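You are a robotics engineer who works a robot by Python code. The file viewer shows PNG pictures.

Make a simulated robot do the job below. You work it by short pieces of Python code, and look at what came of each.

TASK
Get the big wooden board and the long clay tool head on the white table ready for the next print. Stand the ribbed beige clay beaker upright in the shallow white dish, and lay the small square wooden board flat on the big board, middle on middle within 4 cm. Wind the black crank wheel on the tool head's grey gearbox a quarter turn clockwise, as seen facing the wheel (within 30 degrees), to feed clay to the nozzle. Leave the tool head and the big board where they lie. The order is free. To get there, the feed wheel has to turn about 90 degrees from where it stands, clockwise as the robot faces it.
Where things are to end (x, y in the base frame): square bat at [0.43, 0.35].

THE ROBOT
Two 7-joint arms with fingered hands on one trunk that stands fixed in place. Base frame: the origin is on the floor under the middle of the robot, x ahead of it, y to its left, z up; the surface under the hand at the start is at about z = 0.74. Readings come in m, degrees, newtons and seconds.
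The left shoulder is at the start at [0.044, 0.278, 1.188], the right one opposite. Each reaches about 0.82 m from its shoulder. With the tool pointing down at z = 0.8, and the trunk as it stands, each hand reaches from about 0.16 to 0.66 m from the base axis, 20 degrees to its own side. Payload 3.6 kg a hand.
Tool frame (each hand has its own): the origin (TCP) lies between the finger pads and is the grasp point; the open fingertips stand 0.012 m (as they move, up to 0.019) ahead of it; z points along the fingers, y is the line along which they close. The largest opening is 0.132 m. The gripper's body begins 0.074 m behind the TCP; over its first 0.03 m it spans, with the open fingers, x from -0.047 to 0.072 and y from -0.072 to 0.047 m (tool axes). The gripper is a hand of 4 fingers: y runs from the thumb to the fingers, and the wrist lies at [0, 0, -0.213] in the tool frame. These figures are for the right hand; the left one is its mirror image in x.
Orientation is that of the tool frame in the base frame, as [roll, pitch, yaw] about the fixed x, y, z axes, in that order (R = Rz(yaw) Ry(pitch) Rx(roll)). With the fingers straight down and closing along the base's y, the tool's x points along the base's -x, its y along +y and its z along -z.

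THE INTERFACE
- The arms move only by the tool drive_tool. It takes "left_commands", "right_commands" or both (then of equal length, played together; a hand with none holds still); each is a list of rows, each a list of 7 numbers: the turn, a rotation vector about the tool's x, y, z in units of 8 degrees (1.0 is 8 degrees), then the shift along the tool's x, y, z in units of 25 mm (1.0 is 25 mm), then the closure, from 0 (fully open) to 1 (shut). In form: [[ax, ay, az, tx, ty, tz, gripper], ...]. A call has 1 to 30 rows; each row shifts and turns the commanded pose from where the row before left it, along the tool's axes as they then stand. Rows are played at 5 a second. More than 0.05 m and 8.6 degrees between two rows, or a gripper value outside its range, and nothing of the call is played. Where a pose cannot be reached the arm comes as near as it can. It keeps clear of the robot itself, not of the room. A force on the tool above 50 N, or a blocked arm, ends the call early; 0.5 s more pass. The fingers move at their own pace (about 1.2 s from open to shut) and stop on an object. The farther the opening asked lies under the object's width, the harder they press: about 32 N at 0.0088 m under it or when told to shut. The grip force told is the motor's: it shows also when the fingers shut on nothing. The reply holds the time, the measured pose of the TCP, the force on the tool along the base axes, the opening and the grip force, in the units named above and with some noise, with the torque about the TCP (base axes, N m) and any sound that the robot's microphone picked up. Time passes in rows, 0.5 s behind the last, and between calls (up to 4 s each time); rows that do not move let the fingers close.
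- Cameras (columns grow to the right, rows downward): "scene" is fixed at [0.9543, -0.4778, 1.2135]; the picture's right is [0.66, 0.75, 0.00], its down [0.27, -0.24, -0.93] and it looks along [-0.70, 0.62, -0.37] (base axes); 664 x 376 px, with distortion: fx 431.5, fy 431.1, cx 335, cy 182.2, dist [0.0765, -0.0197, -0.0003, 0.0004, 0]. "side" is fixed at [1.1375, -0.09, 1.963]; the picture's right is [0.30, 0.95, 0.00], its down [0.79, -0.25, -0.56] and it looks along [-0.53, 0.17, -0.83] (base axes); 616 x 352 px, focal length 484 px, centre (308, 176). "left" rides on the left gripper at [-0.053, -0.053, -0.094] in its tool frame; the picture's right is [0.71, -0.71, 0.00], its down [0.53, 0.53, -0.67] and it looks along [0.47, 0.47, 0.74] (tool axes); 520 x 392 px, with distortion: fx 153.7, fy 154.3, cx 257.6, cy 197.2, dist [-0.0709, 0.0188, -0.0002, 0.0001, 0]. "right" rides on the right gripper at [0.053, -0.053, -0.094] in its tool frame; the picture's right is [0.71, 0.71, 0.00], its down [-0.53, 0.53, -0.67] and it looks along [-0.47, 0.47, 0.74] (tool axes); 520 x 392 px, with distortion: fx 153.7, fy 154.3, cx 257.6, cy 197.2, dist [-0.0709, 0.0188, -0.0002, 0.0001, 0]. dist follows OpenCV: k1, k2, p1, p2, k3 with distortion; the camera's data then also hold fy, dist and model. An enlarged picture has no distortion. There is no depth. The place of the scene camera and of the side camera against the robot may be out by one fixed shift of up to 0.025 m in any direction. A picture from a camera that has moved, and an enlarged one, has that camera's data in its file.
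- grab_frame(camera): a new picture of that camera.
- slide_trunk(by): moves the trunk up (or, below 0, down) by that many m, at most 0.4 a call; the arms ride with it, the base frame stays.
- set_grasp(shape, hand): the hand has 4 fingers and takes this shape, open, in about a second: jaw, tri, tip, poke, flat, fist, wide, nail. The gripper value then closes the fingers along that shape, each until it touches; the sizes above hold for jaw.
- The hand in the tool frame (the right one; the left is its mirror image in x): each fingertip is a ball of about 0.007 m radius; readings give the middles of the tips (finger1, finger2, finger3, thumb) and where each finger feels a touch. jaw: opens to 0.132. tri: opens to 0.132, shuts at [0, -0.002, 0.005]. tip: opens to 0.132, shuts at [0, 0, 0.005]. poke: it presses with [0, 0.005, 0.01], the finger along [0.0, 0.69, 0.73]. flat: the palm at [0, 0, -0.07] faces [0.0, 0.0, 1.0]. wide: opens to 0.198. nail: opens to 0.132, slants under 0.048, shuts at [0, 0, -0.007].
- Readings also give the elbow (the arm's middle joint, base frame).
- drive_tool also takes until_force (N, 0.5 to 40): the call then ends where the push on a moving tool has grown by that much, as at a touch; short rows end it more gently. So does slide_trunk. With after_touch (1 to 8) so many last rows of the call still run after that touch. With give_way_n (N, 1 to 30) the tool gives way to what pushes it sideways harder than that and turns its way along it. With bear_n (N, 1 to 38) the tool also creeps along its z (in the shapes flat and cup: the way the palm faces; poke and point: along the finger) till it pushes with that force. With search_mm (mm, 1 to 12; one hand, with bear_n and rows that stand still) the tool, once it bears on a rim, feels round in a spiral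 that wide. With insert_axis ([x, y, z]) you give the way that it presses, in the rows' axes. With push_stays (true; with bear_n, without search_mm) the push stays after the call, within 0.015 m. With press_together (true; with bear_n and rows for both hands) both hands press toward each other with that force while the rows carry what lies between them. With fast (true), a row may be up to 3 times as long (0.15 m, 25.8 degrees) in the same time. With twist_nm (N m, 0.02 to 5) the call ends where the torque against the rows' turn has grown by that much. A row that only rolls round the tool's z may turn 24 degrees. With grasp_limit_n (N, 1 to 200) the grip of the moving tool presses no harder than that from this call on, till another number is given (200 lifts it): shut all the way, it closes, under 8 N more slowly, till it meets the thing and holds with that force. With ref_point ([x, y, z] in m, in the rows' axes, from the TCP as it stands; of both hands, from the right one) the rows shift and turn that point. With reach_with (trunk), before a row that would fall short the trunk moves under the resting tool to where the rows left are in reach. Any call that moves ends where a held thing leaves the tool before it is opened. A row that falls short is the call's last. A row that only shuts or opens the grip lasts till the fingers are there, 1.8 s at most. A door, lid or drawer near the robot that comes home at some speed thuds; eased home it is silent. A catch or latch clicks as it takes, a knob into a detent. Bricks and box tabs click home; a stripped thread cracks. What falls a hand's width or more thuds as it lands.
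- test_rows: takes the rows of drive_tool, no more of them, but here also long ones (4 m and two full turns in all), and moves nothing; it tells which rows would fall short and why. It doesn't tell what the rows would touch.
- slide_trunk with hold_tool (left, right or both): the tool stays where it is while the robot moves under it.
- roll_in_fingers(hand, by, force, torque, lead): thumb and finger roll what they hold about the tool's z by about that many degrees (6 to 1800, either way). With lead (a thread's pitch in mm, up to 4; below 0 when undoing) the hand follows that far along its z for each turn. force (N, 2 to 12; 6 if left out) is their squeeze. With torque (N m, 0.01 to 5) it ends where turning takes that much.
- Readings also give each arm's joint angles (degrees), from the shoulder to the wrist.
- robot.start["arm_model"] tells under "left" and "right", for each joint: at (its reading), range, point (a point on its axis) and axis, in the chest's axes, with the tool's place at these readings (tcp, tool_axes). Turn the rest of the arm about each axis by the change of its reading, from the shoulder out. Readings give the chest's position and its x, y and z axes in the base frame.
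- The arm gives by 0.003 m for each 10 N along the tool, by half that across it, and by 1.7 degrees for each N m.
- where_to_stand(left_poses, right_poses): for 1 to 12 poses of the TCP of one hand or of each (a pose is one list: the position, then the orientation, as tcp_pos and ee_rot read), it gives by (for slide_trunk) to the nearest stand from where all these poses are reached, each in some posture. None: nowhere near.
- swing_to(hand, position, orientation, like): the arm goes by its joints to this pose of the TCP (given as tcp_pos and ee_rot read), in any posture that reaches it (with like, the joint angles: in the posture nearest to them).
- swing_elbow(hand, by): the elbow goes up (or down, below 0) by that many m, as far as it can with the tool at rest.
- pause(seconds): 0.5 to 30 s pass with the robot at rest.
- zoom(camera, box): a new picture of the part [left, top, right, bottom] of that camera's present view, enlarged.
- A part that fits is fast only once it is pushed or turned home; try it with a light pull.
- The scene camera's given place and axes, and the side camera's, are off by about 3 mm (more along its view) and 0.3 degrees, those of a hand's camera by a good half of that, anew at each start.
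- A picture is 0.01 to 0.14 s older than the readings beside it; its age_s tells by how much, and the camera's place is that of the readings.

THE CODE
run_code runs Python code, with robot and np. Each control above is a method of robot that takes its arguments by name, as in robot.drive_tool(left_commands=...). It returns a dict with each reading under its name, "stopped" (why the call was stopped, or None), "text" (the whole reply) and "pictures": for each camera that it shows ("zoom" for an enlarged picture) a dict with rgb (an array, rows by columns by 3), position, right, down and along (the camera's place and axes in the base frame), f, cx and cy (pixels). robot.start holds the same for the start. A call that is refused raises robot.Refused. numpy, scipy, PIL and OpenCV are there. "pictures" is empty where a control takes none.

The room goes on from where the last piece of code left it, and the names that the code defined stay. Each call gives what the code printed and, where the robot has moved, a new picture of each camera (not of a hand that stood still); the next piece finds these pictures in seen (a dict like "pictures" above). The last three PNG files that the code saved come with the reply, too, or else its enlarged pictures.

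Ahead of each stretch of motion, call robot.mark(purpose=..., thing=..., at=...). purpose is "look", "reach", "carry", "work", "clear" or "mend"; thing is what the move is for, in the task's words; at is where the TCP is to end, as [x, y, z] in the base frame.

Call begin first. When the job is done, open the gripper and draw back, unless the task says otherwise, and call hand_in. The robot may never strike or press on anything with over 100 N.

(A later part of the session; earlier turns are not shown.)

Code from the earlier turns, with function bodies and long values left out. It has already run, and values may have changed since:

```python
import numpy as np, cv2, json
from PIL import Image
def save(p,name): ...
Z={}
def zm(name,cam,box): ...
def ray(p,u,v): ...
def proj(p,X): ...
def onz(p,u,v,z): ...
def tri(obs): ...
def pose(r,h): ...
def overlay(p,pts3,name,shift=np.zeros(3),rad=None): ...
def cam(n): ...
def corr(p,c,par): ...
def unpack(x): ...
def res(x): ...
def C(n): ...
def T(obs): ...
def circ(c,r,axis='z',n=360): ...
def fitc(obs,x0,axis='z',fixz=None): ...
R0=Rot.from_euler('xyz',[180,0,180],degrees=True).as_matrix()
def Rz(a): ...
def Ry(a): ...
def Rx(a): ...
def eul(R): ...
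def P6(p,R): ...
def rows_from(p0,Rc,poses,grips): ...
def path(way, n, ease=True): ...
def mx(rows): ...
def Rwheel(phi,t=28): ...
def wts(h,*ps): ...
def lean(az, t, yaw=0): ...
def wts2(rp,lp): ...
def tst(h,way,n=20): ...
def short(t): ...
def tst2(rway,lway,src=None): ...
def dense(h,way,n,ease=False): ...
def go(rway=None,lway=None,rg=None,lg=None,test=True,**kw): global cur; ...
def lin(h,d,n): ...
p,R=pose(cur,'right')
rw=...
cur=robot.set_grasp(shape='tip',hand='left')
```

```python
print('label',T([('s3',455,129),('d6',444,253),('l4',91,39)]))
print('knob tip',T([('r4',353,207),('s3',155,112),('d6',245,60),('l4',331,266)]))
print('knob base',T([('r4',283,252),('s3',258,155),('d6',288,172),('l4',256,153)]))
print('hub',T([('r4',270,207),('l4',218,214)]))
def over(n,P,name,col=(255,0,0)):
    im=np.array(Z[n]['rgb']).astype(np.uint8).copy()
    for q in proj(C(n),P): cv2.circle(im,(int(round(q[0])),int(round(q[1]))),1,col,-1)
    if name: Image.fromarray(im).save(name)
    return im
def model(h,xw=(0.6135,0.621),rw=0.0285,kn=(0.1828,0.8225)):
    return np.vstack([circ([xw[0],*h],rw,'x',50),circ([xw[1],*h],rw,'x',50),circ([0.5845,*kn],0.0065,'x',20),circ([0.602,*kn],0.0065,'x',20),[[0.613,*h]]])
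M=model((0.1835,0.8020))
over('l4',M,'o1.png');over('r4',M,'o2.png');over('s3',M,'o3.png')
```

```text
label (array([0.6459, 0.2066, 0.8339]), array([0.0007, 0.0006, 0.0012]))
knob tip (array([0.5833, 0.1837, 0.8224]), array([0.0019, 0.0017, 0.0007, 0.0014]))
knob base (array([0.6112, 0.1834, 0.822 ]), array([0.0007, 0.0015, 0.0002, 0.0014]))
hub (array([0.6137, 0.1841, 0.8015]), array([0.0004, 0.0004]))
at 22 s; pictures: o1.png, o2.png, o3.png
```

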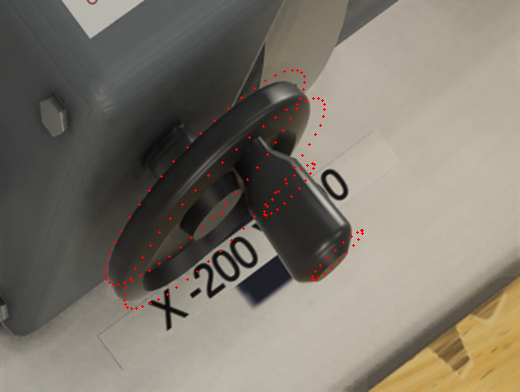

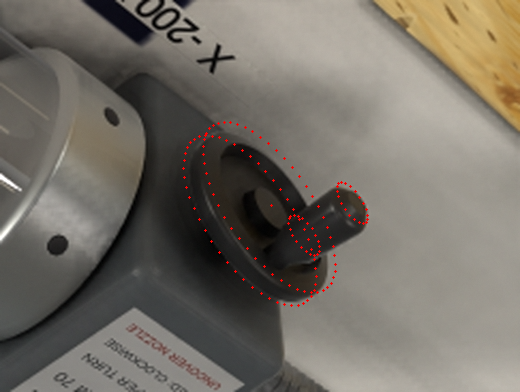

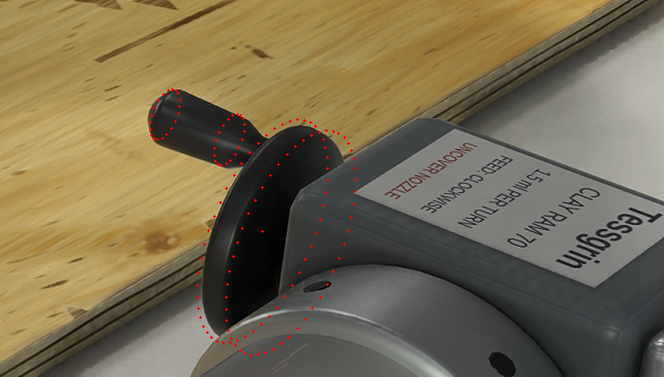

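```python
HY,HZ,RC=0.1838,0.8018,0.0204;XK=0.593
def clear(P):
    P=np.atleast_2d(P);o={}
    def box(lo,hi): 
        d=np.maximum(np.maximum(np.array(lo)-P,P-np.array(hi)),0);return np.linalg.norm(d,axis=1).min()
    def cyl(r,y0,y1):
        dr=np.maximum(np.hypot(P[:,0]-0.674,P[:,2]-0.786)-r,0);dy=np.maximum(np.maximum(y0-P[:,1],P[:,1]-y1),0);return np.hypot(dr,dy).min()
    o['board']=box([0.288,0.005,0],[0.568,0.68,0.7528]);o['table']=P[:,2].min()-0.741
    o['gear']=box([0.634,0.151,0],[0.8,0.216,0.835]);o['cap']=cyl(0.0455,0.122,0.152);o['tube']=cyl(0.041,-0.24,0.125)
    dr=np.maximum(np.hypot(P[:,1]-HY,P[:,2]-HZ)-0.028,0);dx=np.maximum(np.maximum(0.613-P[:,0],P[:,0]-0.622),0);o['wheel']=np.hypot(dr,dx).min()
    k=min(o,key=o.get);return k,round(o[k]-0.008,4)
def seg(a,b,n=12): return np.linspace(a,b,n)
HAND=np.vstack([seg([s*0.03,0,-0.07],[s*0.0937,0,-0.0085]) for s in (1,-1)]+[seg([0,s*0.0135,0.005],[0,s*0.038,-0.028]) for s in (1,-1)]+[seg([0,s*0.038,-0.028],[0,s*0.032,-0.07]) for s in (1,-1)])
def wpose(a,phi,t):
    R=Rwheel(phi,t);k=np.array([XK,HY-RC*np.sin(np.radians(a)),HZ+RC*np.cos(np.radians(a))])
    return k-R[:,2]*0.0045,R
for phi0 in (-55,-45,-35):
    print('phi0',phi0)
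    for a in (0,30,60,75,90,98):
        res_=[]
        for t in range(20,46,3):
            p,R=wpose(a,phi0+a,t);res_.append((t,)+clear(HAND@R.T+p))
        print(a,[(t,k[0],round(v*1000)) for t,k,v in res_])
```

```text
phi0 -55
0 [(20, 'g', 5), (23, 'g', 9), (26, 'w', 12), (29, 'w', 12), (32, 'w', 12), (35, 'w', 12), (38, 'w', 12), (41, 'w', 12), (44, 'w', 12)]
30 [(20, 'w', 12), (23, 'w', 12), (26, 'w', 12), (29, 'w', 12), (32, 'w', 12), (35, 'w', 12), (38, 'w', 12), (41, 'w', 12), (44, 'b', 8)]
60 [(20, 'w', 12), (23, 'w', 12), (26, 'w', 12), (29, 'w', 12), (32, 'w', 12), (35, 'b', 8), (38, 'b', 4), (41, 'b', 0), (44, 'b', -4)]
75 [(20, 'g', 6), (23, 'g', 10), (26, 'w', 12), (29, 'w', 12), (32, 'b', 10), (35, 'b', 6), (38, 'b', 2), (41, 'b', -2), (44, 'b', -6)]
90 [(20, 'c', -1), (23, 'c', 2), (26, 'c', 6), (29, 'c', 9), (32, 'b', 9), (35, 'b', 6), (38, 'b', 2), (41, 'b', -1), (44, 'b', -5)]
98 [(20, 'c', -8), (23, 'c', -5), (26, 'c', -2), (29, 'c', 1), (32, 'c', 4), (35, 'b', 7), (38, 'b', 4), (41, 'b', 0), (44, 'b', -3)]
phi0 -45
0 [(20, 'g', 10), (23, 'w', 12), (26, 'w', 12), (29, 'w', 12), (32, 'w', 12), (35, 'w', 12), (38, 'w', 12), (41, 'w', 12), (44, 'w', 12)]
30 [(20, 'w', 12), (23, 'w', 12), (26, 'w', 12), (29, 'w', 12), (32, 'w', 12), (35, 'w', 12), (38, 'w', 12), (41, 'b', 9), (44, 'b', 5)]
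60 [(20, 'g', 12), (23, 'w', 12), (26, 'w', 12), (29, 'w', 12), (32, 'w', 12), (35, 'b', 10), (38, 'b', 5), (41, 'b', 1), (44, 'b', -3)]
75 [(20, 'g', 6), (23, 'c', 10), (26, 'w', 12), (29, 'w', 12), (32, 'w', 12), (35, 'b', 9), (38, 'b', 5), (41, 'b', 2), (44, 'b', -2)]
90 [(20, 'c', -6), (23, 'c', -3), (26, 'c', 0), (29, 'c', 3), (32, 'c', 6), (35, 'c', 9), (38, 'b', 8), (41, 'b', 4), (44, 'b', 2)]
98 [(20, 'c', -8), (23, 'c', -8), (26, 'c', -8), (29, 'c', -4), (32, 'c', 0), (35, 't', 4), (38, 't', 7), (41, 'b', 7), (44, 'b', 5)]
phi0 -35
0 [(20, 'w', 12), (23, 'w', 12), (26, 'w', 12), (29, 'w', 12), (32, 'w', 12), (35, 'w', 12), (38, 'w', 12), (41, 'w', 12), (44, 'w', 12)]
30 [(20, 'w', 12), (23, 'w', 12), (26, 'w', 12), (29, 'w', 12), (32, 'w', 12), (35, 'w', 12), (38, 'b', 11), (41, 'b', 7), (44, 'b', 3)]
60 [(20, 'g', 10), (23, 'w', 12), (26, 'w', 12), (29, 'w', 12), (32, 'w', 12), (35, 'w', 12), (38, 'b', 8), (41, 'b', 4), (44, 'b', 1)]
75 [(20, 'c', 2), (23, 'c', 5), (26, 'c', 8), (29, 'c', 11), (32, 'w', 12), (35, 'w', 12), (38, 'b', 10), (41, 'b', 7), (44, 'b', 4)]
90 [(20, 'c', -8), (23, 'c', -8), (26, 'c', -6), (29, 'c', -2), (32, 'c', 2), (35, 't', 5), (38, 't', 8), (41, 't', 11), (44, 'b', 9)]
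98 [(20, 'c', -8), (23, 't', -8), (26, 't', -8), (29, 't', -8), (32, 't', -8), (35, 't', -5), (38, 't', -3), (41, 't', 0), (44, 't', 3)]
at 22 s; pictures: none, as the robot has not moved
```

```python
PH0,TT=-55,30
pk,Rk=wpose(0,PH0,TT)
lw=dense('left',[(pk-Rk[:,2]*0.07+[0,0,0.005],Rk),(pk-Rk[:,2]*0.03,Rk),(pk,Rk)],14,ease=True)
for q,R in lw: print(q,clear(HAND@R.T+q))
turn=[wpose(a,PH0+a,TT) for a in np.linspace(7,98,14)]
print(tst2(None,lw+turn))
robot.mark(purpose='reach',thing='black crank wheel',at=[float(v) for v in pk])
print(pk,eul(Rk))
go(None,lw,None,np.minimum(np.arange(1,15)*0.1,0.72))
zm('s8','scene',[440,180,560,290]);zm('l5','left',[190,110,330,230])
```

```text
[0.5307 0.3569 0.9477] ('board', np.float64(0.1572))
[0.531  0.3483 0.9427] ('board', np.float64(0.1529))
[0.5318 0.3358 0.9352] ('board', np.float64(0.1463))
[0.5334 0.3214 0.9261] ('board', np.float64(0.1384))
[0.5359 0.3066 0.9162] ('board', np.float64(0.1296))
[0.5391 0.2913 0.9056] ('board', np.float64(0.1201))
[0.5432 0.2755 0.8941] ('board', np.float64(0.1096))
[0.548  0.2594 0.8819] ('wheel', np.float64(0.0905))
[0.5535 0.2429 0.8692] ('wheel', np.float64(0.0713))
[0.5609 0.2273 0.8561] ('wheel', np.float64(0.0526))
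[0.5719 0.2134 0.8436] ('wheel', np.float64(0.0338))
[0.5815 0.2001 0.8332] ('wheel', np.float64(0.021))
[0.5883 0.1905 0.8267] ('wheel', np.float64(0.0142))
[0.5907 0.187  0.8244] ('wheel', np.float64(0.0118))
['every row is in reach']
[0.5907 0.187  0.8244] [np.float64(-121.23251854146997), np.float64(16.665768674058125), np.float64(-154.6887699461307)]
left max step (np.float64(3.3), np.float64(0.0217))
stopped: None
time_s: 25.6
left_tcp_pos: [0.5883, 0.1874, 0.8233]
left_ee_rot: [-121.4, 16.5, -155.0]
left_force: [0.2, -0.9, 0.3]
left_moment: [0.01, -0.01, 0.01]
left_opening: 0.0376
left_grip_force: 0.0
left_shape: tip
left_fingertips: [[-0.0937, -0.0001, -0.0079], [-0.0004, 0.0256, 0.005], [0.0937, 0.0005, -0.009], [0.0001, -0.0251, 0.0054]]
left_joint angles: [45.2, 54.7, -43.4, 92.9, -87.2, 34.4, -49.4]
left_elbow: [0.2398, 0.4976, 0.9413]
right_tcp_pos: [0.431, -0.3917, 0.949]
right_ee_rot: [179.8, 0.2, -179.9]
right_force: [0.0, -0.5, -0.4]
right_moment: [0.0, -0.03, 0.01]
right_opening: 0.1319
right_grip_force: 0.1
right_shape: jaw
right_fingertips: [[0.0732, -0.0001, 0.0049], [0.0001, 0.0734, 0.0053], [-0.0727, -0.0003, 0.0051], [0.0001, -0.0728, 0.0048]]
right_joint angles: [76.5, 86.9, -58.8, 108.1, 102.4, -94.7, -49.8]
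right_elbow: [0.1906, -0.5535, 1.1305]
left joints allow a turn about the tool's z of: [120.0, -340.0]
trunk travel left (down, up): [-0.336, 0.34]
chest position: [0.016, -0.0003, 1.0595]
chest axes: [[0.9974, 0.0, -0.072], [0.0, 1.0, 0.0], [0.072, 0.0, 0.9974]]
at 26 s; pictures: scene, left, side, s8.png, l5.png
```

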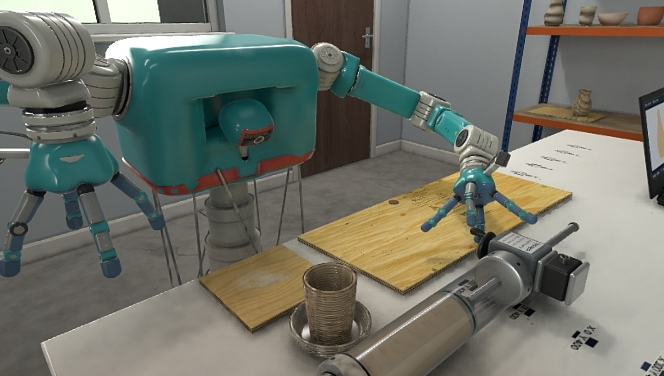

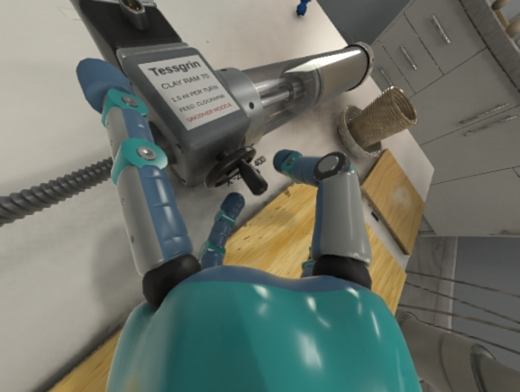

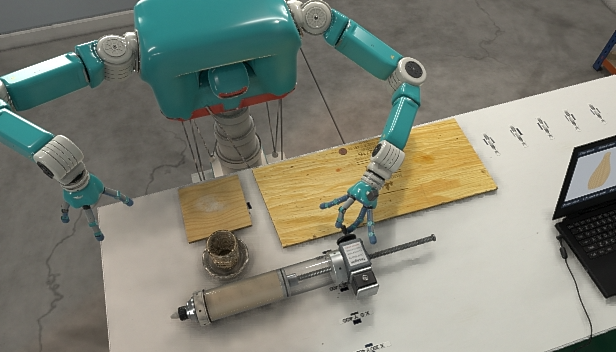

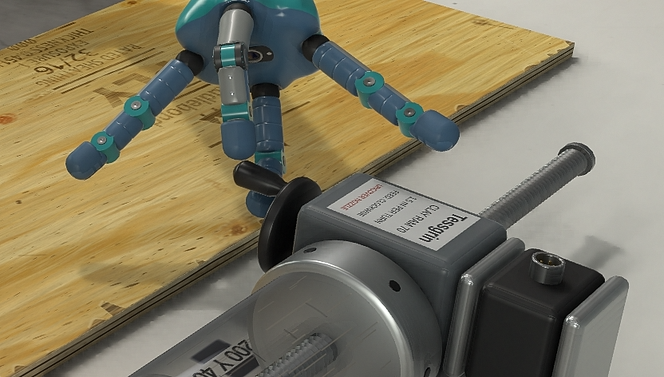

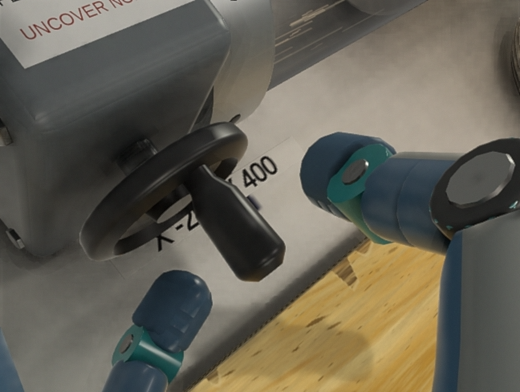

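```python
p,R=pose(cur,'left')
tp=np.array(cur['left_fingertips'])@R.T+p
print(tp, 'mid',(tp[1]+tp[3])/2)
print(proj(C('l5'),tp[[1,3]]),proj(Z['l5'],tp[[1,3]]),proj(C('s8'),tp))
print('knob tip',T([('l5',267,266),('s3',155,112),('d6',245,60)]))
print('knob base',T([('l5',203,175),('s3',258,155),('d6',288,172)]))
over('l5',np.vstack([model((HY,HZ),kn=(0.1835,0.8222)),tp[[1,3]],seg(tp[1],tp[3],9)]),'o1.png')
over('s8',np.vstack([tp,seg(tp[1],tp[3],9)]),'o2.png');
```

```text
[[0.6658 0.2309 0.8539]
 [0.5911 0.1987 0.8   ]
 [0.5024 0.1561 0.8008]
 [0.5909 0.1691 0.8411]] mid [0.591  0.1839 0.8205]
[[191.918  297.6089]
 [336.7348 184.2566]] [[190.0667 301.7359]
 [333.6109 190.0912]] [[440.9253 142.4079]
 [262.647  203.2653]
 [ 82.1566 169.648 ]
 [240.6902 152.0498]]
knob tip (array([0.5831, 0.1843, 0.8214]), array([0.0028, 0.0018, 0.0011]))
knob base (array([0.6116, 0.1835, 0.8216]), array([0.002 , 0.0018, 0.0003]))
at 26 s; pictures: o1.png, o2.png
```

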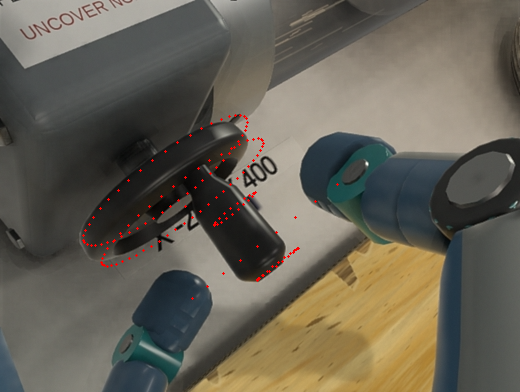

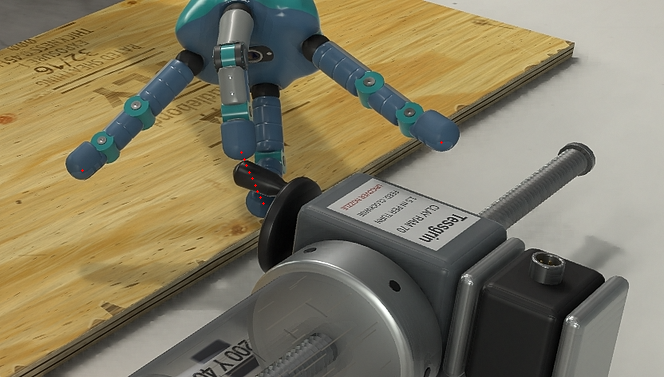

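```python
p,R=pose(cur,'left')
q=p+[0.003,0,0.0005]
go(None,[(q,Rk),(q,Rk),(q,Rk),(q,Rk)],None,[0.76,1,1,1],grasp_limit_n=14)
p,R=pose(cur,'left');tp=np.array(cur['left_fingertips'])@R.T+p;print(tp,(tp[1]+tp[3])/2)
zm('s8','scene',[440,180,560,290]);zm('l5','left',[190,110,330,230])
```

```text
left max step (np.float64(0.4), np.float64(0.003))
stopped: None
time_s: 27.9
left_tcp_pos: [0.5902, 0.1875, 0.8249]
left_ee_rot: [-121.3, 16.9, -154.5]
left_force: [0.5, 0.0, 0.1]
left_mean force: [1.03, -0.5, 0.25]
left_moment: [0.0, 0.0, 0.02]
left_opening: 0.0101
left_grip_force: 14.1
left_shape: tip
left_fingertips: [[-0.0838, -0.0004, -0.0007], [0.0007, 0.0125, 0.0053], [0.0853, -0.0007, 0.0001], [0.0005, -0.0088, 0.0047]]
left_touch: [-, [0.0008, 0.0077, 0.0052], -, [-0.0004, -0.0055, 0.0048]]
left_joint angles: [45.3, 54.6, -43.4, 92.5, -87.7, 34.0, -49.3]
left_elbow: [0.2397, 0.4959, 0.9386]
right_tcp_pos: [0.4311, -0.3917, 0.949]
right_ee_rot: [179.8, 0.2, -179.9]
right_force: [-0.4, -0.7, 0.1]
right_mean force: [0.17, 0.17, 0.08]
right_moment: [0.02, 0.01, 0.0]
right_opening: 0.1319
right_grip_force: 0.1
right_shape: jaw
right_fingertips: [[0.0732, -0.0001, 0.0049], [0.0001, 0.0734, 0.0053], [-0.0727, -0.0003, 0.0051], [0.0001, -0.0728, 0.0048]]
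right_joint angles: [76.5, 86.9, -58.8, 108.1, 102.4, -94.7, -49.8]
right_elbow: [0.1906, -0.5535, 1.1305]
left joints allow a turn about the tool's z of: [120.0, -340.0]
trunk travel left (down, up): [-0.336, 0.34]
chest position: [0.0161, -0.0003, 1.0595]
chest axes: [[0.9974, 0.0, -0.0721], [0.0, 1.0, 0.0], [0.0721, 0.0, 0.9974]]
[[0.6622 0.2223 0.8499]
 [0.5923 0.1907 0.8118]
 [0.5166 0.1519 0.8006]
 [0.5921 0.1789 0.8296]] [0.5922 0.1848 0.8207]
at 28 s; pictures: scene, left, side, s8.png, l5.png
```

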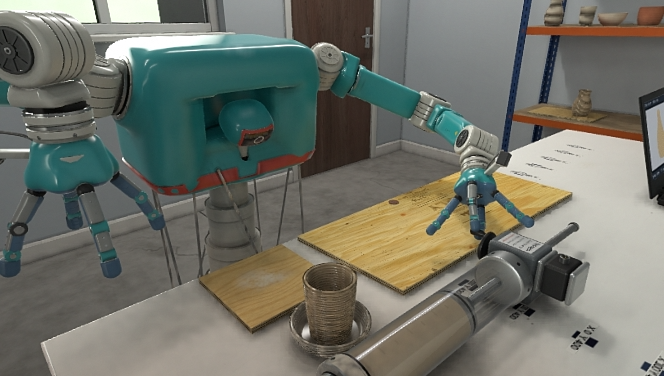

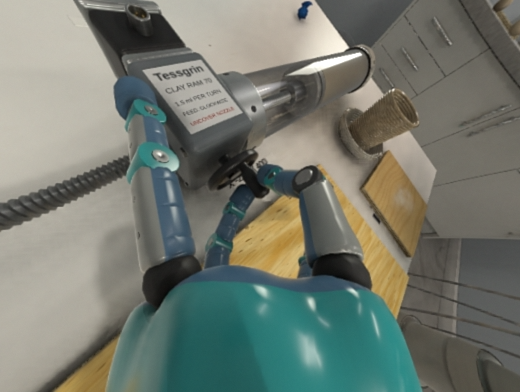

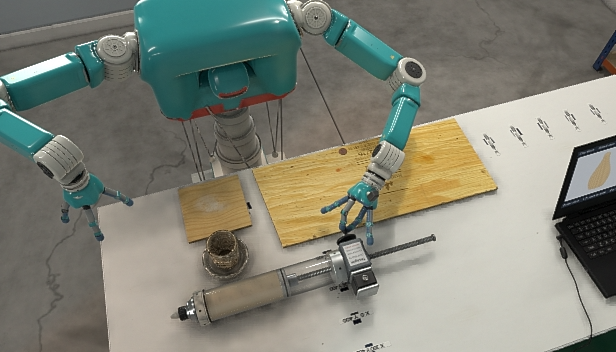

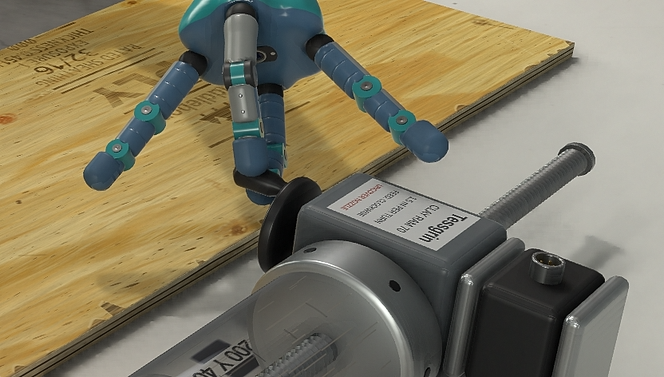

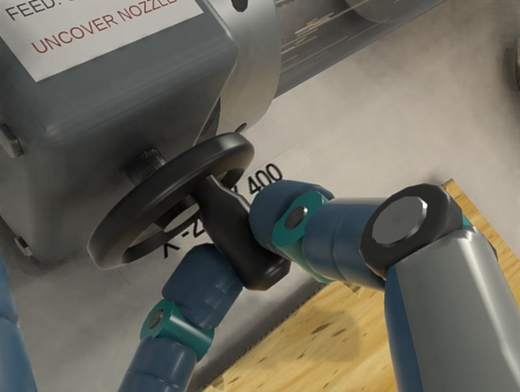

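```python
HAND=np.vstack([seg([s*0.03,0,-0.07],[s*0.072,0,-0.022]) for s in (1,-1)]+[seg([s*0.072,0,-0.022],[s*0.0845,0,-0.0003]) for s in (1,-1)]+[seg([0,s*0.011,0.005],[0,s*0.038,-0.028]) for s in (1,-1)]+[seg([0,s*0.038,-0.028],[0,s*0.032,-0.07]) for s in (1,-1)])
HY,HZ=0.1846,0.8010;XK=0.5925
for a in (45,60,75,90):
    print('a',a)
    for dphi in (-25,-15,0,15,25):
        res_=[]
        for t in range(24,49,3):
            p,R=wpose(a,PH0+a+dphi,t);res_.append((t,)+clear(HAND@R.T+p))
        print('  ',dphi,[(t,k[0],round(v*1000)) for t,k,v in res_])
```

```text
a 45
   -25 [(24, 'g', 4), (27, 'g', 7), (30, 'g', 10), (33, 'w', 12), (36, 'w', 12), (39, 'w', 12), (42, 'b', 11), (45, 'b', 8), (48, 'b', 6)]
   -15 [(24, 'g', 8), (27, 'g', 11), (30, 'w', 12), (33, 'w', 12), (36, 'w', 12), (39, 'b', 10), (42, 'b', 7), (45, 'b', 4), (48, 'b', 1)]
   0 [(24, 'g', 11), (27, 'w', 12), (30, 'w', 12), (33, 'w', 12), (36, 'b', 10), (39, 'b', 6), (42, 'b', 2), (45, 'b', -1), (48, 'b', -4)]
   15 [(24, 'g', 11), (27, 'w', 12), (30, 'w', 12), (33, 'w', 12), (36, 'b', 9), (39, 'b', 5), (42, 'b', 2), (45, 'b', -2), (48, 'b', -5)]
   25 [(24, 'g', 10), (27, 'w', 12), (30, 'w', 12), (33, 'w', 12), (36, 'b', 10), (39, 'b', 7), (42, 'b', 4), (45, 'b', 0), (48, 'b', -3)]
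a 60
   -25 [(24, 'g', 5), (27, 'g', 8), (30, 'g', 12), (33, 'b', 11), (36, 'b', 7), (39, 'b', 4), (42, 'b', 1), (45, 'b', -3), (48, 'b', -6)]
   -15 [(24, 'g', 6), (27, 'g', 10), (30, 'w', 12), (33, 'b', 9), (36, 'b', 5), (39, 'b', 2), (42, 'b', -2), (45, 'b', -5), (48, 'b', -8)]
   0 [(24, 'g', 7), (27, 'g', 11), (30, 'w', 12), (33, 'b', 9), (36, 'b', 5), (39, 'b', 1), (42, 'b', -2), (45, 'b', -6), (48, 'b', -8)]
   15 [(24, 'g', 5), (27, 'g', 8), (30, 'g', 12), (33, 'b', 11), (36, 'b', 7), (39, 'b', 4), (42, 'b', 1), (45, 'b', -3), (48, 'b', -6)]
   25 [(24, 'g', 2), (27, 'g', 6), (30, 'g', 10), (33, 'w', 12), (36, 'b', 11), (39, 'b', 8), (42, 'b', 4), (45, 'b', 2), (48, 'b', -1)]
a 75
   -25 [(24, 'g', 2), (27, 'g', 6), (30, 'b', 8), (33, 'b', 4), (36, 'b', 0), (39, 'b', -4), (42, 'b', -7), (45, 'b', -8), (48, 'b', -8)]
   -15 [(24, 'g', 2), (27, 'g', 6), (30, 'b', 8), (33, 'b', 4), (36, 'b', 0), (39, 'b', -4), (42, 'b', -7), (45, 'b', -8), (48, 'b', -8)]
   0 [(24, 'g', 0), (27, 'g', 3), (30, 'g', 7), (33, 'b', 6), (36, 'b', 2), (39, 'b', -1), (42, 'b', -4), (45, 'b', -8), (48, 'b', -8)]
   15 [(24, 'c', -1), (27, 'c', 2), (30, 'c', 6), (33, 'c', 9), (36, 'b', 8), (39, 'b', 5), (42, 'b', 2), (45, 'b', -1), (48, 'b', -3)]
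   25 [(24, 'c', -5), (27, 'c', -2), (30, 'c', 1), (33, 'c', 4), (36, 'c', 7), (39, 'c', 10), (42, 'b', 8), (45, 'b', 6), (48, 'b', 3)]
a 90
   -25 [(24, 'g', -4), (27, 'g', 0), (30, 'b', 3), (33, 'b', -1), (36, 'b', -5), (39, 'b', -8), (42, 'b', -8), (45, 'b', -8), (48, 'b', -8)]
   -15 [(24, 'g', -6), (27, 'g', -2), (30, 'g', 2), (33, 'b', 1), (36, 'b', -3), (39, 'b', -6), (42, 'b', -8), (45, 'b', -8), (48, 'b', -8)]
   0 [(24, 'c', -6), (27, 'c', -3), (30, 'c', 1), (33, 'c', 4), (36, 'b', 3), (39, 'b', 0), (42, 'b', -3), (45, 'b', -6), (48, 'b', -8)]
   15 [(24, 'c', -8), (27, 'c', -8), (30, 'c', -7), (33, 'c', -4), (36, 'c', -2), (39, 'c', 2), (42, 'c', 5), (45, 'b', 4), (48, 'b', 2)]
   25 [(24, 'c', -8), (27, 'c', -8), (30, 'c', -8), (33, 'c', -7), (36, 't', -4), (39, 't', -2), (42, 't', 1), (45, 't', 4), (48, 't', 7)]
at 28 s; pictures: none, as the robot has not moved
```

```python
p0,Rn=pose(cur,'left')
ft=np.array(cur['left_fingertips']);ktool=np.array([0.0003,0.0014,0.005]);k0=p0+Rn@ktool
hub=np.array([k0[0],HY,HZ]);print('k0',k0,'radius',np.linalg.norm(k0-hub))
def crank(a,dt):
    R=Rx(a)@Rx(PH0)@Ry(-dt)@Rx(-PH0)@Rn;k=hub+Rx(a)@(k0-hub);return k-R@ktool,R
n=20;tt=np.linspace(0,1,1001);v=np.sin(np.clip(np.minimum(tt,1-tt)/0.2,0,1)*np.pi/2);c=np.r_[0,np.cumsum((v[1:]+v[:-1])/2)];c/=c[-1]
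A=90*np.interp(np.arange(1,n+1)/n,tt,c)
lw=[crank(a,np.interp(a,[0,55,75,90],[0,0,2,4.3])) for a in A]
for a,(q,R) in zip(A,lw): print(round(a),q,clear(HAND@R.T+q))
robot.mark(purpose='work',thing='black crank wheel',at=[float(v) for v in lw[-1][0]])
go(None,lw,None,1.0,until_force=16)
p,R=pose(cur,'left');tp=np.array(cur['left_fingertips'])@R.T+p;print(tp,(tp[1]+tp[3])/2)
zm('s8','scene',[440,180,560,290]);zm('l5','left',[190,110,330,230]);zm('d10','side',[300,195,400,270])
```

```text
k0 [0.5925 0.1847 0.8212] radius 0.02018285961760181
1 [0.5902 0.1871 0.8249] ('gear', np.float64(0.0083))
4 [0.5902 0.1859 0.825 ] ('gear', np.float64(0.0094))
8 [0.5902 0.184  0.8251] ('gear', np.float64(0.0116))
13 [0.5902 0.1819 0.8249] ('wheel', np.float64(0.0123))
19 [0.5902 0.1797 0.8246] ('wheel', np.float64(0.0123))
24 [0.5902 0.1776 0.824 ] ('wheel', np.float64(0.0123))
29 [0.5902 0.1755 0.8233] ('wheel', np.float64(0.0123))
34 [0.5902 0.1735 0.8223] ('wheel', np.float64(0.0123))
40 [0.5902 0.1716 0.8212] ('wheel', np.float64(0.0123))
45 [0.5902 0.1698 0.82  ] ('wheel', np.float64(0.0123))
50 [0.5902 0.1681 0.8185] ('wheel', np.float64(0.0123))
56 [0.5902 0.1665 0.8169] ('wheel', np.float64(0.0123))
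61 [0.5902 0.1652 0.8152] ('board', np.float64(0.0115))
66 [0.5901 0.1639 0.8133] ('board', np.float64(0.0096))
71 [0.5901 0.1629 0.8113] ('board', np.float64(0.008))
77 [0.59   0.1621 0.8093] ('board', np.float64(0.0065))
82 [0.59   0.1614 0.8072] ('board', np.float64(0.0052))
86 [0.5899 0.161  0.8054] ('board', np.float64(0.0044))
89 [0.5899 0.1609 0.8042] ('board', np.float64(0.0041))
90 [0.5899 0.1608 0.8038] ('board', np.float64(0.004))
left max step (np.float64(5.3), np.float64(0.0022))
stopped: stopped in row 14 (left hand): the held thing left the tool; the commanded pose is now the measured one
time_s: 31.0
left_tcp_pos: [0.5912, 0.1749, 0.8105]
left_ee_rot: [179.2, 29.8, 179.9]
left_force: [-1.0, 4.2, -0.4]
left_moment: [-0.1, -0.01, 0.01]
left_opening: 0.0057
left_grip_force: 14.5
left_shape: tip
left_fingertips: [[-0.0838, -0.0004, -0.0007], [0.0002, 0.0067, 0.0029], [0.0853, -0.0007, 0.0001], [-0.0003, 0.0003, 0.0004]]
left_touch: [-, [-0.0007, 0.0079, -0.0017], -, -]
left_joint angles: [72.3, 44.6, -67.3, 95.0, -128.5, 76.2, -22.3]
left_elbow: [0.3305, 0.4127, 1.0114]
right_tcp_pos: [0.4312, -0.3897, 0.9496]
right_ee_rot: [179.8, 0.2, -179.9]
right_force: [0.1, 0.0, 0.2]
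right_moment: [0.03, -0.03, 0.01]
right_opening: 0.1319
right_grip_force: 0.0
right_shape: jaw
right_fingertips: [[0.0732, -0.0001, 0.0049], [0.0001, 0.0734, 0.0053], [-0.0727, -0.0003, 0.0051], [0.0001, -0.0728, 0.0048]]
right_joint angles: [76.6, 87.0, -58.7, 108.1, 102.5, -94.8, -49.8]
right_elbow: [0.1906, -0.5535, 1.1305]
left joints allow a turn about the tool's z of: [170.0, -220.0]
trunk travel left (down, up): [-0.336, 0.34]
chest position: [0.0167, 0.0006, 1.0586]
chest axes: [[0.9974, 0.0, -0.0725], [0.0, 1.0, -0.0007], [0.0725, 0.0007, 0.9974]]
stopped in row 14 (left hand): the held thing left the tool; the commanded pose is now the measured one
[[0.6636 0.1744 0.8527]
 [0.5924 0.1816 0.808 ]
 [0.5172 0.1743 0.768 ]
 [0.5917 0.1752 0.8103]] [0.592  0.1784 0.8091]
at 31 s; pictures: scene, left, side, s8.png, l5.png, d10.png
```

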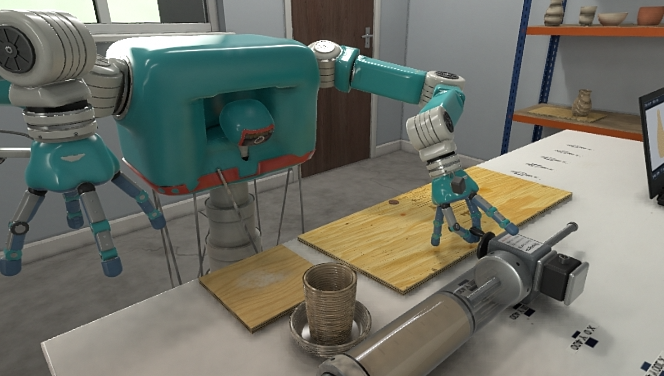

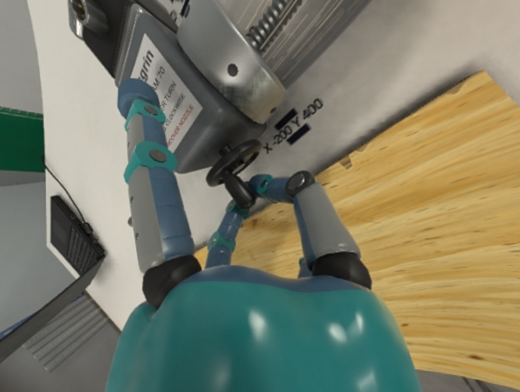

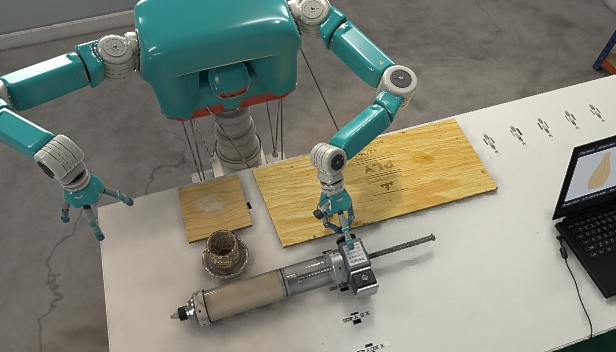

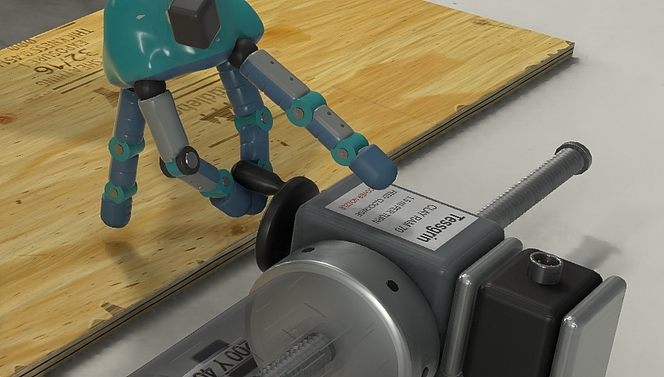

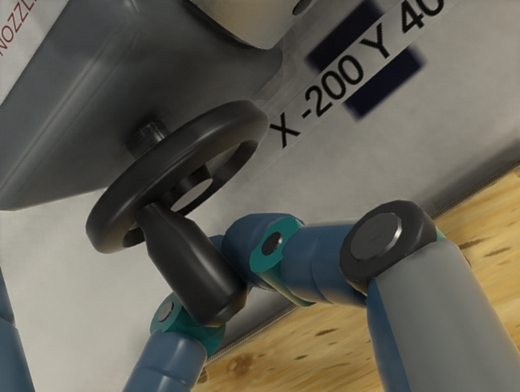

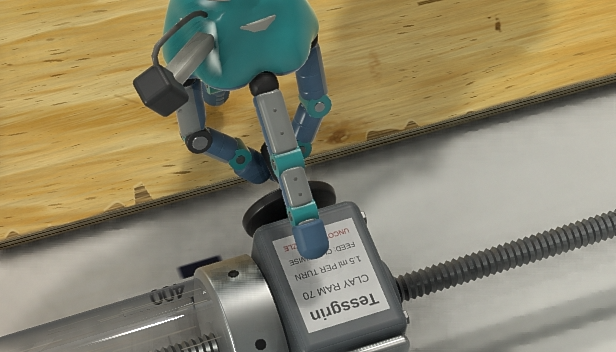

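```python
zm('s9','scene',[460,215,530,265]);zm('l6','left',[200,135,280,215])
print(T([('s8',240,170),('l5',222,312)]))
print('label',T([('s8',326,208),('d10',273,240)]),T([('s8',430,250),('d10',307,333)]),T([('d10',384,308),('s8',473,220)]))
print('rod end',onz(C('s8'),577,159,0.7861))
```

```text
(array([0.5854, 0.1815, 0.8242]), array([0.0004, 0.0004]))
label (array([0.6447, 0.1604, 0.8338]), array([0.0003, 0.0003])) (array([0.6995, 0.1589, 0.834 ]), array([0.001, 0.001])) (array([0.699 , 0.2028, 0.8335]), array([0.0003, 0.0003]))
rod end [0.6743 0.4093 0.7861]
at 31 s; pictures: s9.png, l6.png
```

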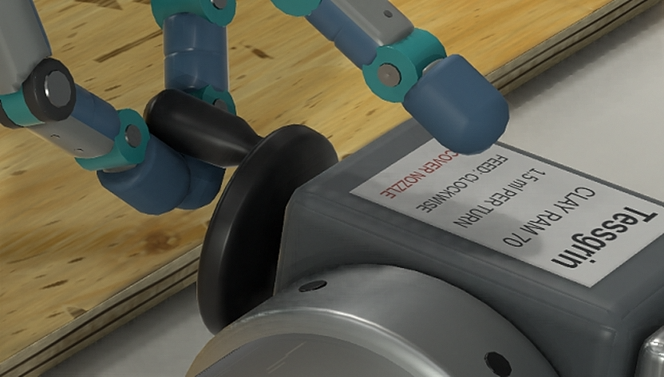

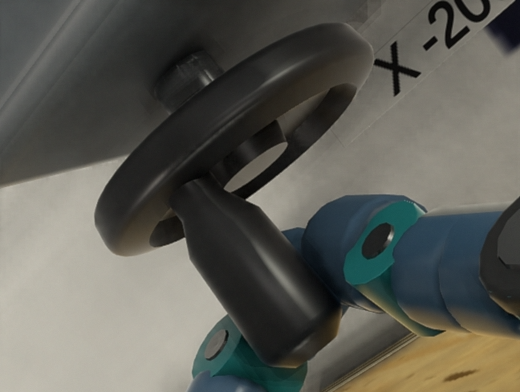

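```python
HY,HZ=0.1838,0.8015
p,Rp=pose(cur,'left')
F2=np.array([0,0.0256,0.005])
def tip2(ang,rad=RC,x=0.594): return np.array([x,HY-rad*np.sin(np.radians(ang)),HZ+rad*np.cos(np.radians(ang))])
q=np.array([0.594,HY+0.017,0.8175])-Rp@F2
print(p,q)
robot.mark(purpose='mend',thing='black crank wheel',at=[float(v) for v in q])
lw=[(p,Rp)]*2+[(p+(q-p)*s,Rp) for s in (0.1,0.4,0.75,1,1)]
go(None,lw,None,0.72,grasp_limit_n=200)
def state():
    p,R=pose(cur,'left');tp=np.array(cur['left_fingertips'])@R.T+p;print('tips',tp);return tp
state()
zm('s9','scene',[460,215,530,265]);zm('l5','left',[190,110,330,230]);
```

```text
[0.5912 0.1749 0.8105] [0.5916 0.1751 0.8215]
left max step (np.float64(0.0), np.float64(0.0039))
stopped: None
time_s: 34.1
left_tcp_pos: [0.592, 0.1714, 0.8232]
left_ee_rot: [179.0, 29.9, 180.0]
left_force: [0.4, -0.4, -0.3]
left_moment: [-0.02, 0.07, -0.02]
left_opening: 0.0381
left_grip_force: 0.1
left_shape: tip
left_fingertips: [[-0.0953, 0.0004, -0.009], [0.0007, 0.0261, 0.0052], [0.0958, -0.0004, -0.0093], [0.0002, -0.0248, 0.0044]]
left_joint angles: [73.6, 44.6, -66.7, 95.1, -127.4, 77.4, -22.5]
left_elbow: [0.3349, 0.4114, 1.0177]
right_tcp_pos: [0.4299, -0.39, 0.9479]
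right_ee_rot: [179.8, 0.2, -179.9]
right_force: [-0.2, 0.8, 0.1]
right_moment: [0.0, -0.02, 0.01]
right_opening: 0.1319
right_grip_force: 0.0
right_shape: jaw
right_fingertips: [[0.0732, -0.0001, 0.0049], [0.0001, 0.0734, 0.0053], [-0.0727, -0.0003, 0.0051], [0.0001, -0.0728, 0.0048]]
right_joint angles: [76.5, 86.9, -58.8, 108.1, 102.4, -94.7, -49.8]
right_elbow: [0.1906, -0.5535, 1.1305]
left joints allow a turn about the tool's z of: [160.0, -230.0]
trunk travel left (down, up): [-0.336, 0.34]
chest position: [0.0159, 0.0003, 1.0584]
chest axes: [[0.9974, 0.0, -0.072], [0.0, 1.0, 0.0], [0.072, 0.0, 0.9974]]
tips [[0.6701 0.1716 0.8785]
 [0.5938 0.1976 0.8187]
 [0.5043 0.1708 0.7835]
 [0.5942 0.1467 0.8189]]
at 34 s; pictures: scene, left, side, s9.png, l5.png
```

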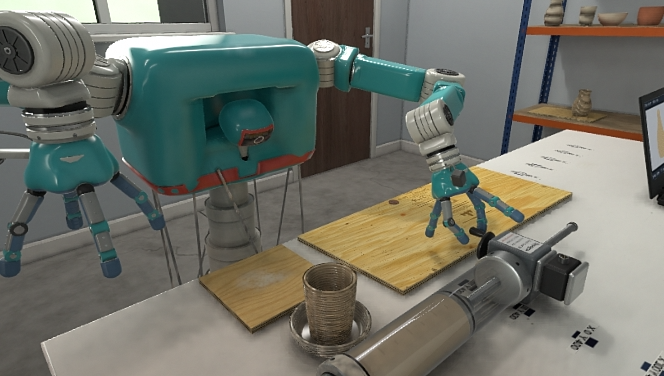

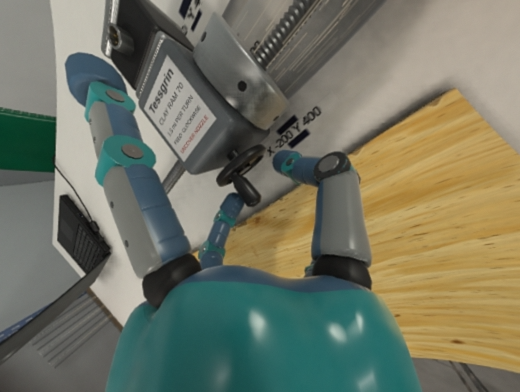

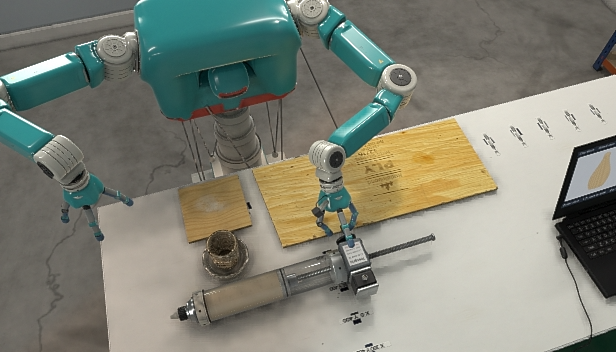

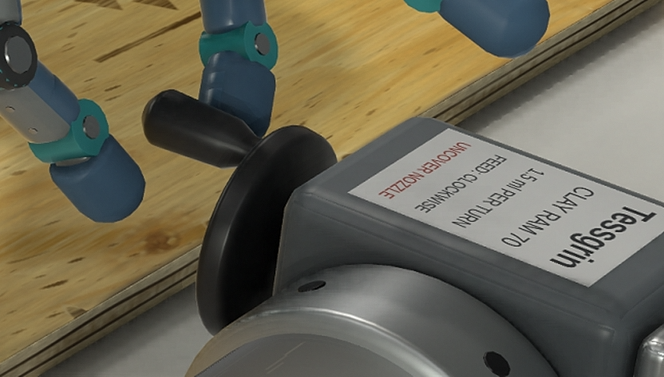

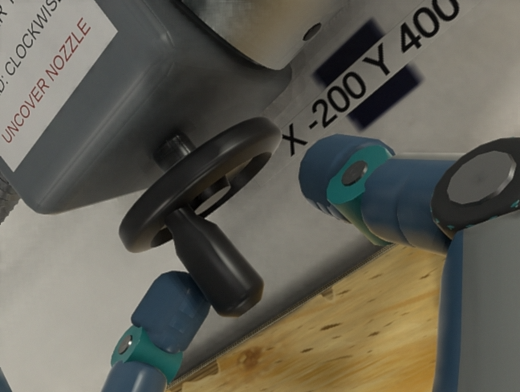

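```python
HY,HZ=0.1830,0.8015
p,Rp=pose(cur,'left');tp=state()
ang0=np.degrees(np.arctan2(-(tp[1][1]-HY),tp[1][2]-HZ));rad0=np.hypot(tp[1][1]-HY,tp[1][2]-HZ);print(ang0,rad0)
off=p-tp[1]
A=np.linspace(ang0,-5,9)[1:]
lw=[(tip2(a,np.interp(a,[ang0,-20],[rad0,0.0212]))+off,Rp) for a in A]
robot.mark(purpose='work',thing='black crank wheel',at=[float(v) for v in tip2(50)+off])
go(None,lw,None,0.72,until_force=12)
print('aim',lw[-1][0]);state()
zm('s9','scene',[460,215,530,265]);zm('l5','left',[190,110,330,230]);
```

```text
tips [[0.6701 0.1716 0.8785]
 [0.5938 0.1976 0.8187]
 [0.5043 0.1708 0.7835]
 [0.5942 0.1467 0.8189]]
-40.23661791090267 0.022582048847963766
left max step (np.float64(0.0), np.float64(0.0018))
stopped: None
time_s: 36.2
left_tcp_pos: [0.5935, 0.1626, 0.8271]
left_ee_rot: [179.1, 30.1, 180.0]
left_force: [-1.4, 5.8, -1.0]
left_moment: [0.03, 0.03, 0.02]
left_opening: 0.0395
left_grip_force: 0.0
left_shape: tip
left_fingertips: [[-0.0953, 0.0004, -0.009], [-0.0003, 0.0312, 0.0057], [0.0958, -0.0004, -0.0093], [0.0002, -0.0248, 0.0044]]
left_touch: [-, [0.0006, 0.026, 0.0069], -, -]
left_joint angles: [74.3, 43.4, -66.8, 94.8, -127.6, 78.2, -21.8]
left_elbow: [0.3365, 0.4077, 1.0202]
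right_tcp_pos: [0.4298, -0.3895, 0.9481]
right_ee_rot: [179.8, 0.2, -179.9]
right_force: [0.4, -0.7, -0.5]
right_moment: [-0.02, 0.03, -0.03]
right_opening: 0.1319
right_grip_force: 0.1
right_shape: jaw
right_fingertips: [[0.0732, -0.0001, 0.0049], [0.0001, 0.0734, 0.0053], [-0.0727, -0.0003, 0.0051], [0.0001, -0.0728, 0.0048]]
right_joint angles: [76.5, 86.9, -58.8, 108.1, 102.4, -94.7, -49.8]
right_elbow: [0.1906, -0.5535, 1.1305]
left joints allow a turn about the tool's z of: [160.0, -220.0]
trunk travel left (down, up): [-0.336, 0.34]
chest position: [0.0153, -0.0008, 1.0587]
chest axes: [[0.9974, 0.0, -0.072], [0.0, 1.0, -0.0005], [0.072, 0.0005, 0.9974]]
aim [0.5922 0.1587 0.8271]
tips [[0.6714 0.1629 0.8827]
 [0.5964 0.1939 0.8227]
 [0.506  0.1621 0.7871]
 [0.5957 0.1379 0.8229]]
at 36 s; pictures: scene, left, side, s9.png, l5.png
```

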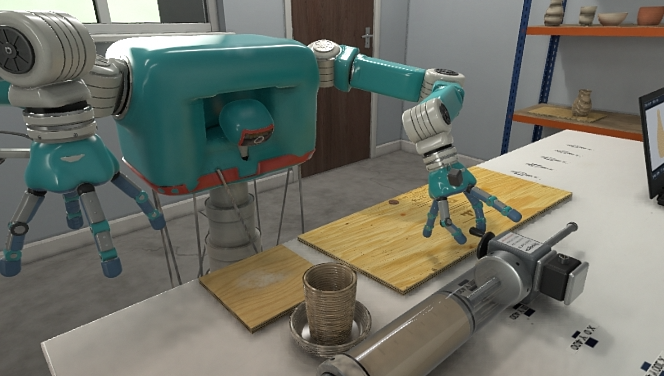

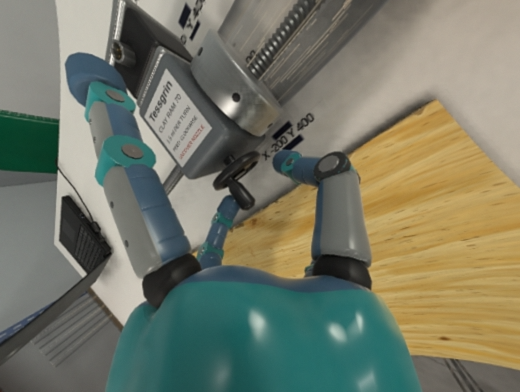

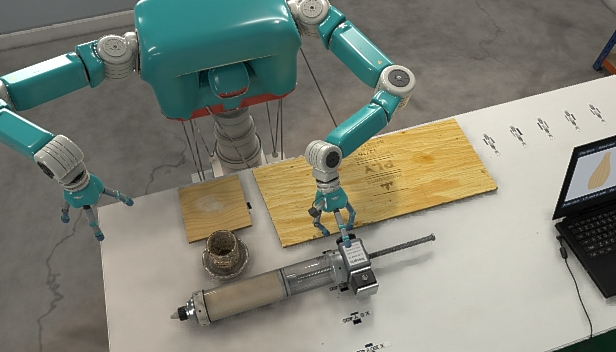

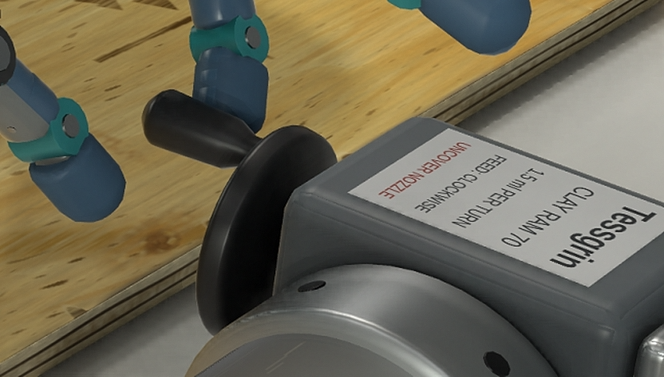

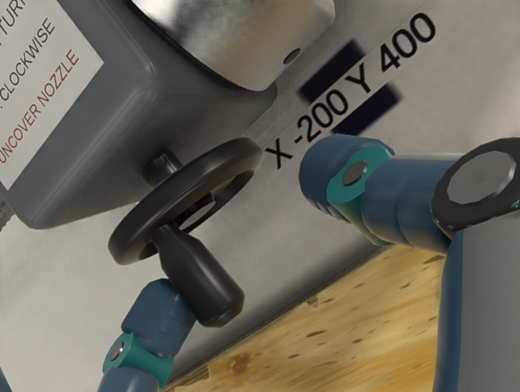

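```python
zm('d11','side',[165,298,205,328]);zm('r5','right',[210,210,260,255]);zm('l7','left',[130,60,290,200]);
```

```text
at 36 s; pictures: d11.png, r5.png, l7.png
```

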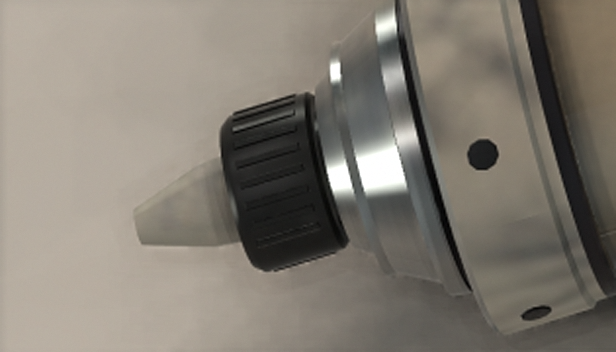

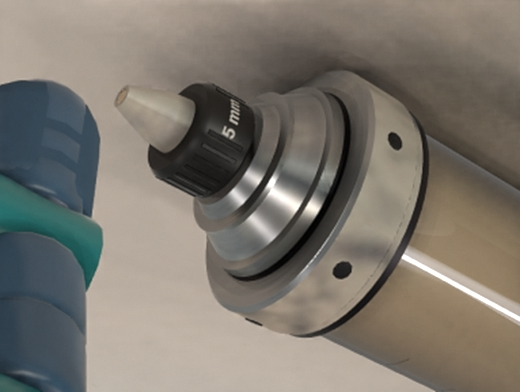

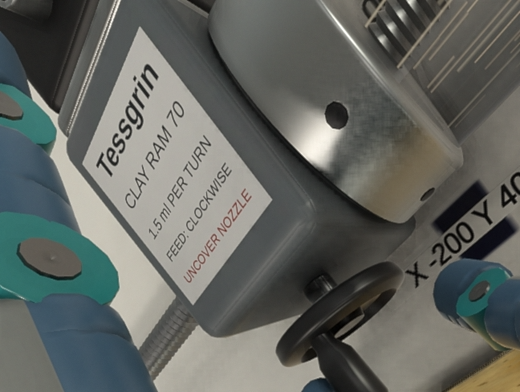

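```python
go(None,lin('left',[-0.001,-0.011,-0.002],8),None,0.72,until_force=7)
state()
zm('s9','scene',[460,215,530,265]);zm('l5','left',[170,130,310,250]);
```

```text
left max step (np.float64(0.0), np.float64(0.0014))
stopped: stopped in row 6 (left hand): the force on the tool changed by as much as was asked; the commanded pose now lies on the row's line, as far along as the tool got
time_s: 37.9
left_tcp_pos: [0.5937, 0.1661, 0.8244]
left_ee_rot: [178.3, 30.0, 180.0]
left_force: [-1.9, 10.5, -1.3]
left_moment: [0.03, -0.01, 0.02]
left_opening: 0.0362
left_grip_force: 0.1
left_shape: tip
left_fingertips: [[-0.0953, 0.0004, -0.009], [0.0003, 0.0229, 0.0048], [0.0958, -0.0004, -0.0093], [0.0002, -0.0248, 0.0044]]
left_touch: [-, [-0.0002, 0.0188, 0.0053], -, -]
left_joint angles: [74.5, 43.3, -67.1, 94.2, -127.7, 78.6, -21.9]
left_elbow: [0.3365, 0.4075, 1.0213]
right_tcp_pos: [0.4304, -0.3896, 0.948]
right_ee_rot: [179.8, 0.2, -179.9]
right_force: [0.0, 0.1, -0.8]
right_moment: [0.0, -0.01, 0.0]
right_opening: 0.1319
right_grip_force: 0.0
right_shape: jaw
right_fingertips: [[0.0732, -0.0001, 0.0049], [0.0001, 0.0734, 0.0053], [-0.0727, -0.0003, 0.0051], [0.0001, -0.0728, 0.0048]]
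right_joint angles: [76.5, 86.9, -58.8, 108.1, 102.4, -94.7, -49.8]
right_elbow: [0.1906, -0.5535, 1.1305]
left joints allow a turn about the tool's z of: [160.0, -220.0]
trunk travel left (down, up): [-0.336, 0.34]
chest position: [0.0153, -0.0005, 1.0586]
chest axes: [[0.9974, 0.0, -0.072], [0.0, 1.0, -0.0009], [0.072, 0.0009, 0.9974]]
stopped in row 6 (left hand): the force on the tool changed by as much as was asked; the commanded pose now lies on the row's line, as far along as the tool got
tips [[0.6717 0.1662 0.8799]
 [0.5955 0.1891 0.8207]
 [0.5061 0.1654 0.7845]
 [0.5961 0.1414 0.8199]]
at 38 s; pictures: scene, left, side, s9.png, l5.png
```

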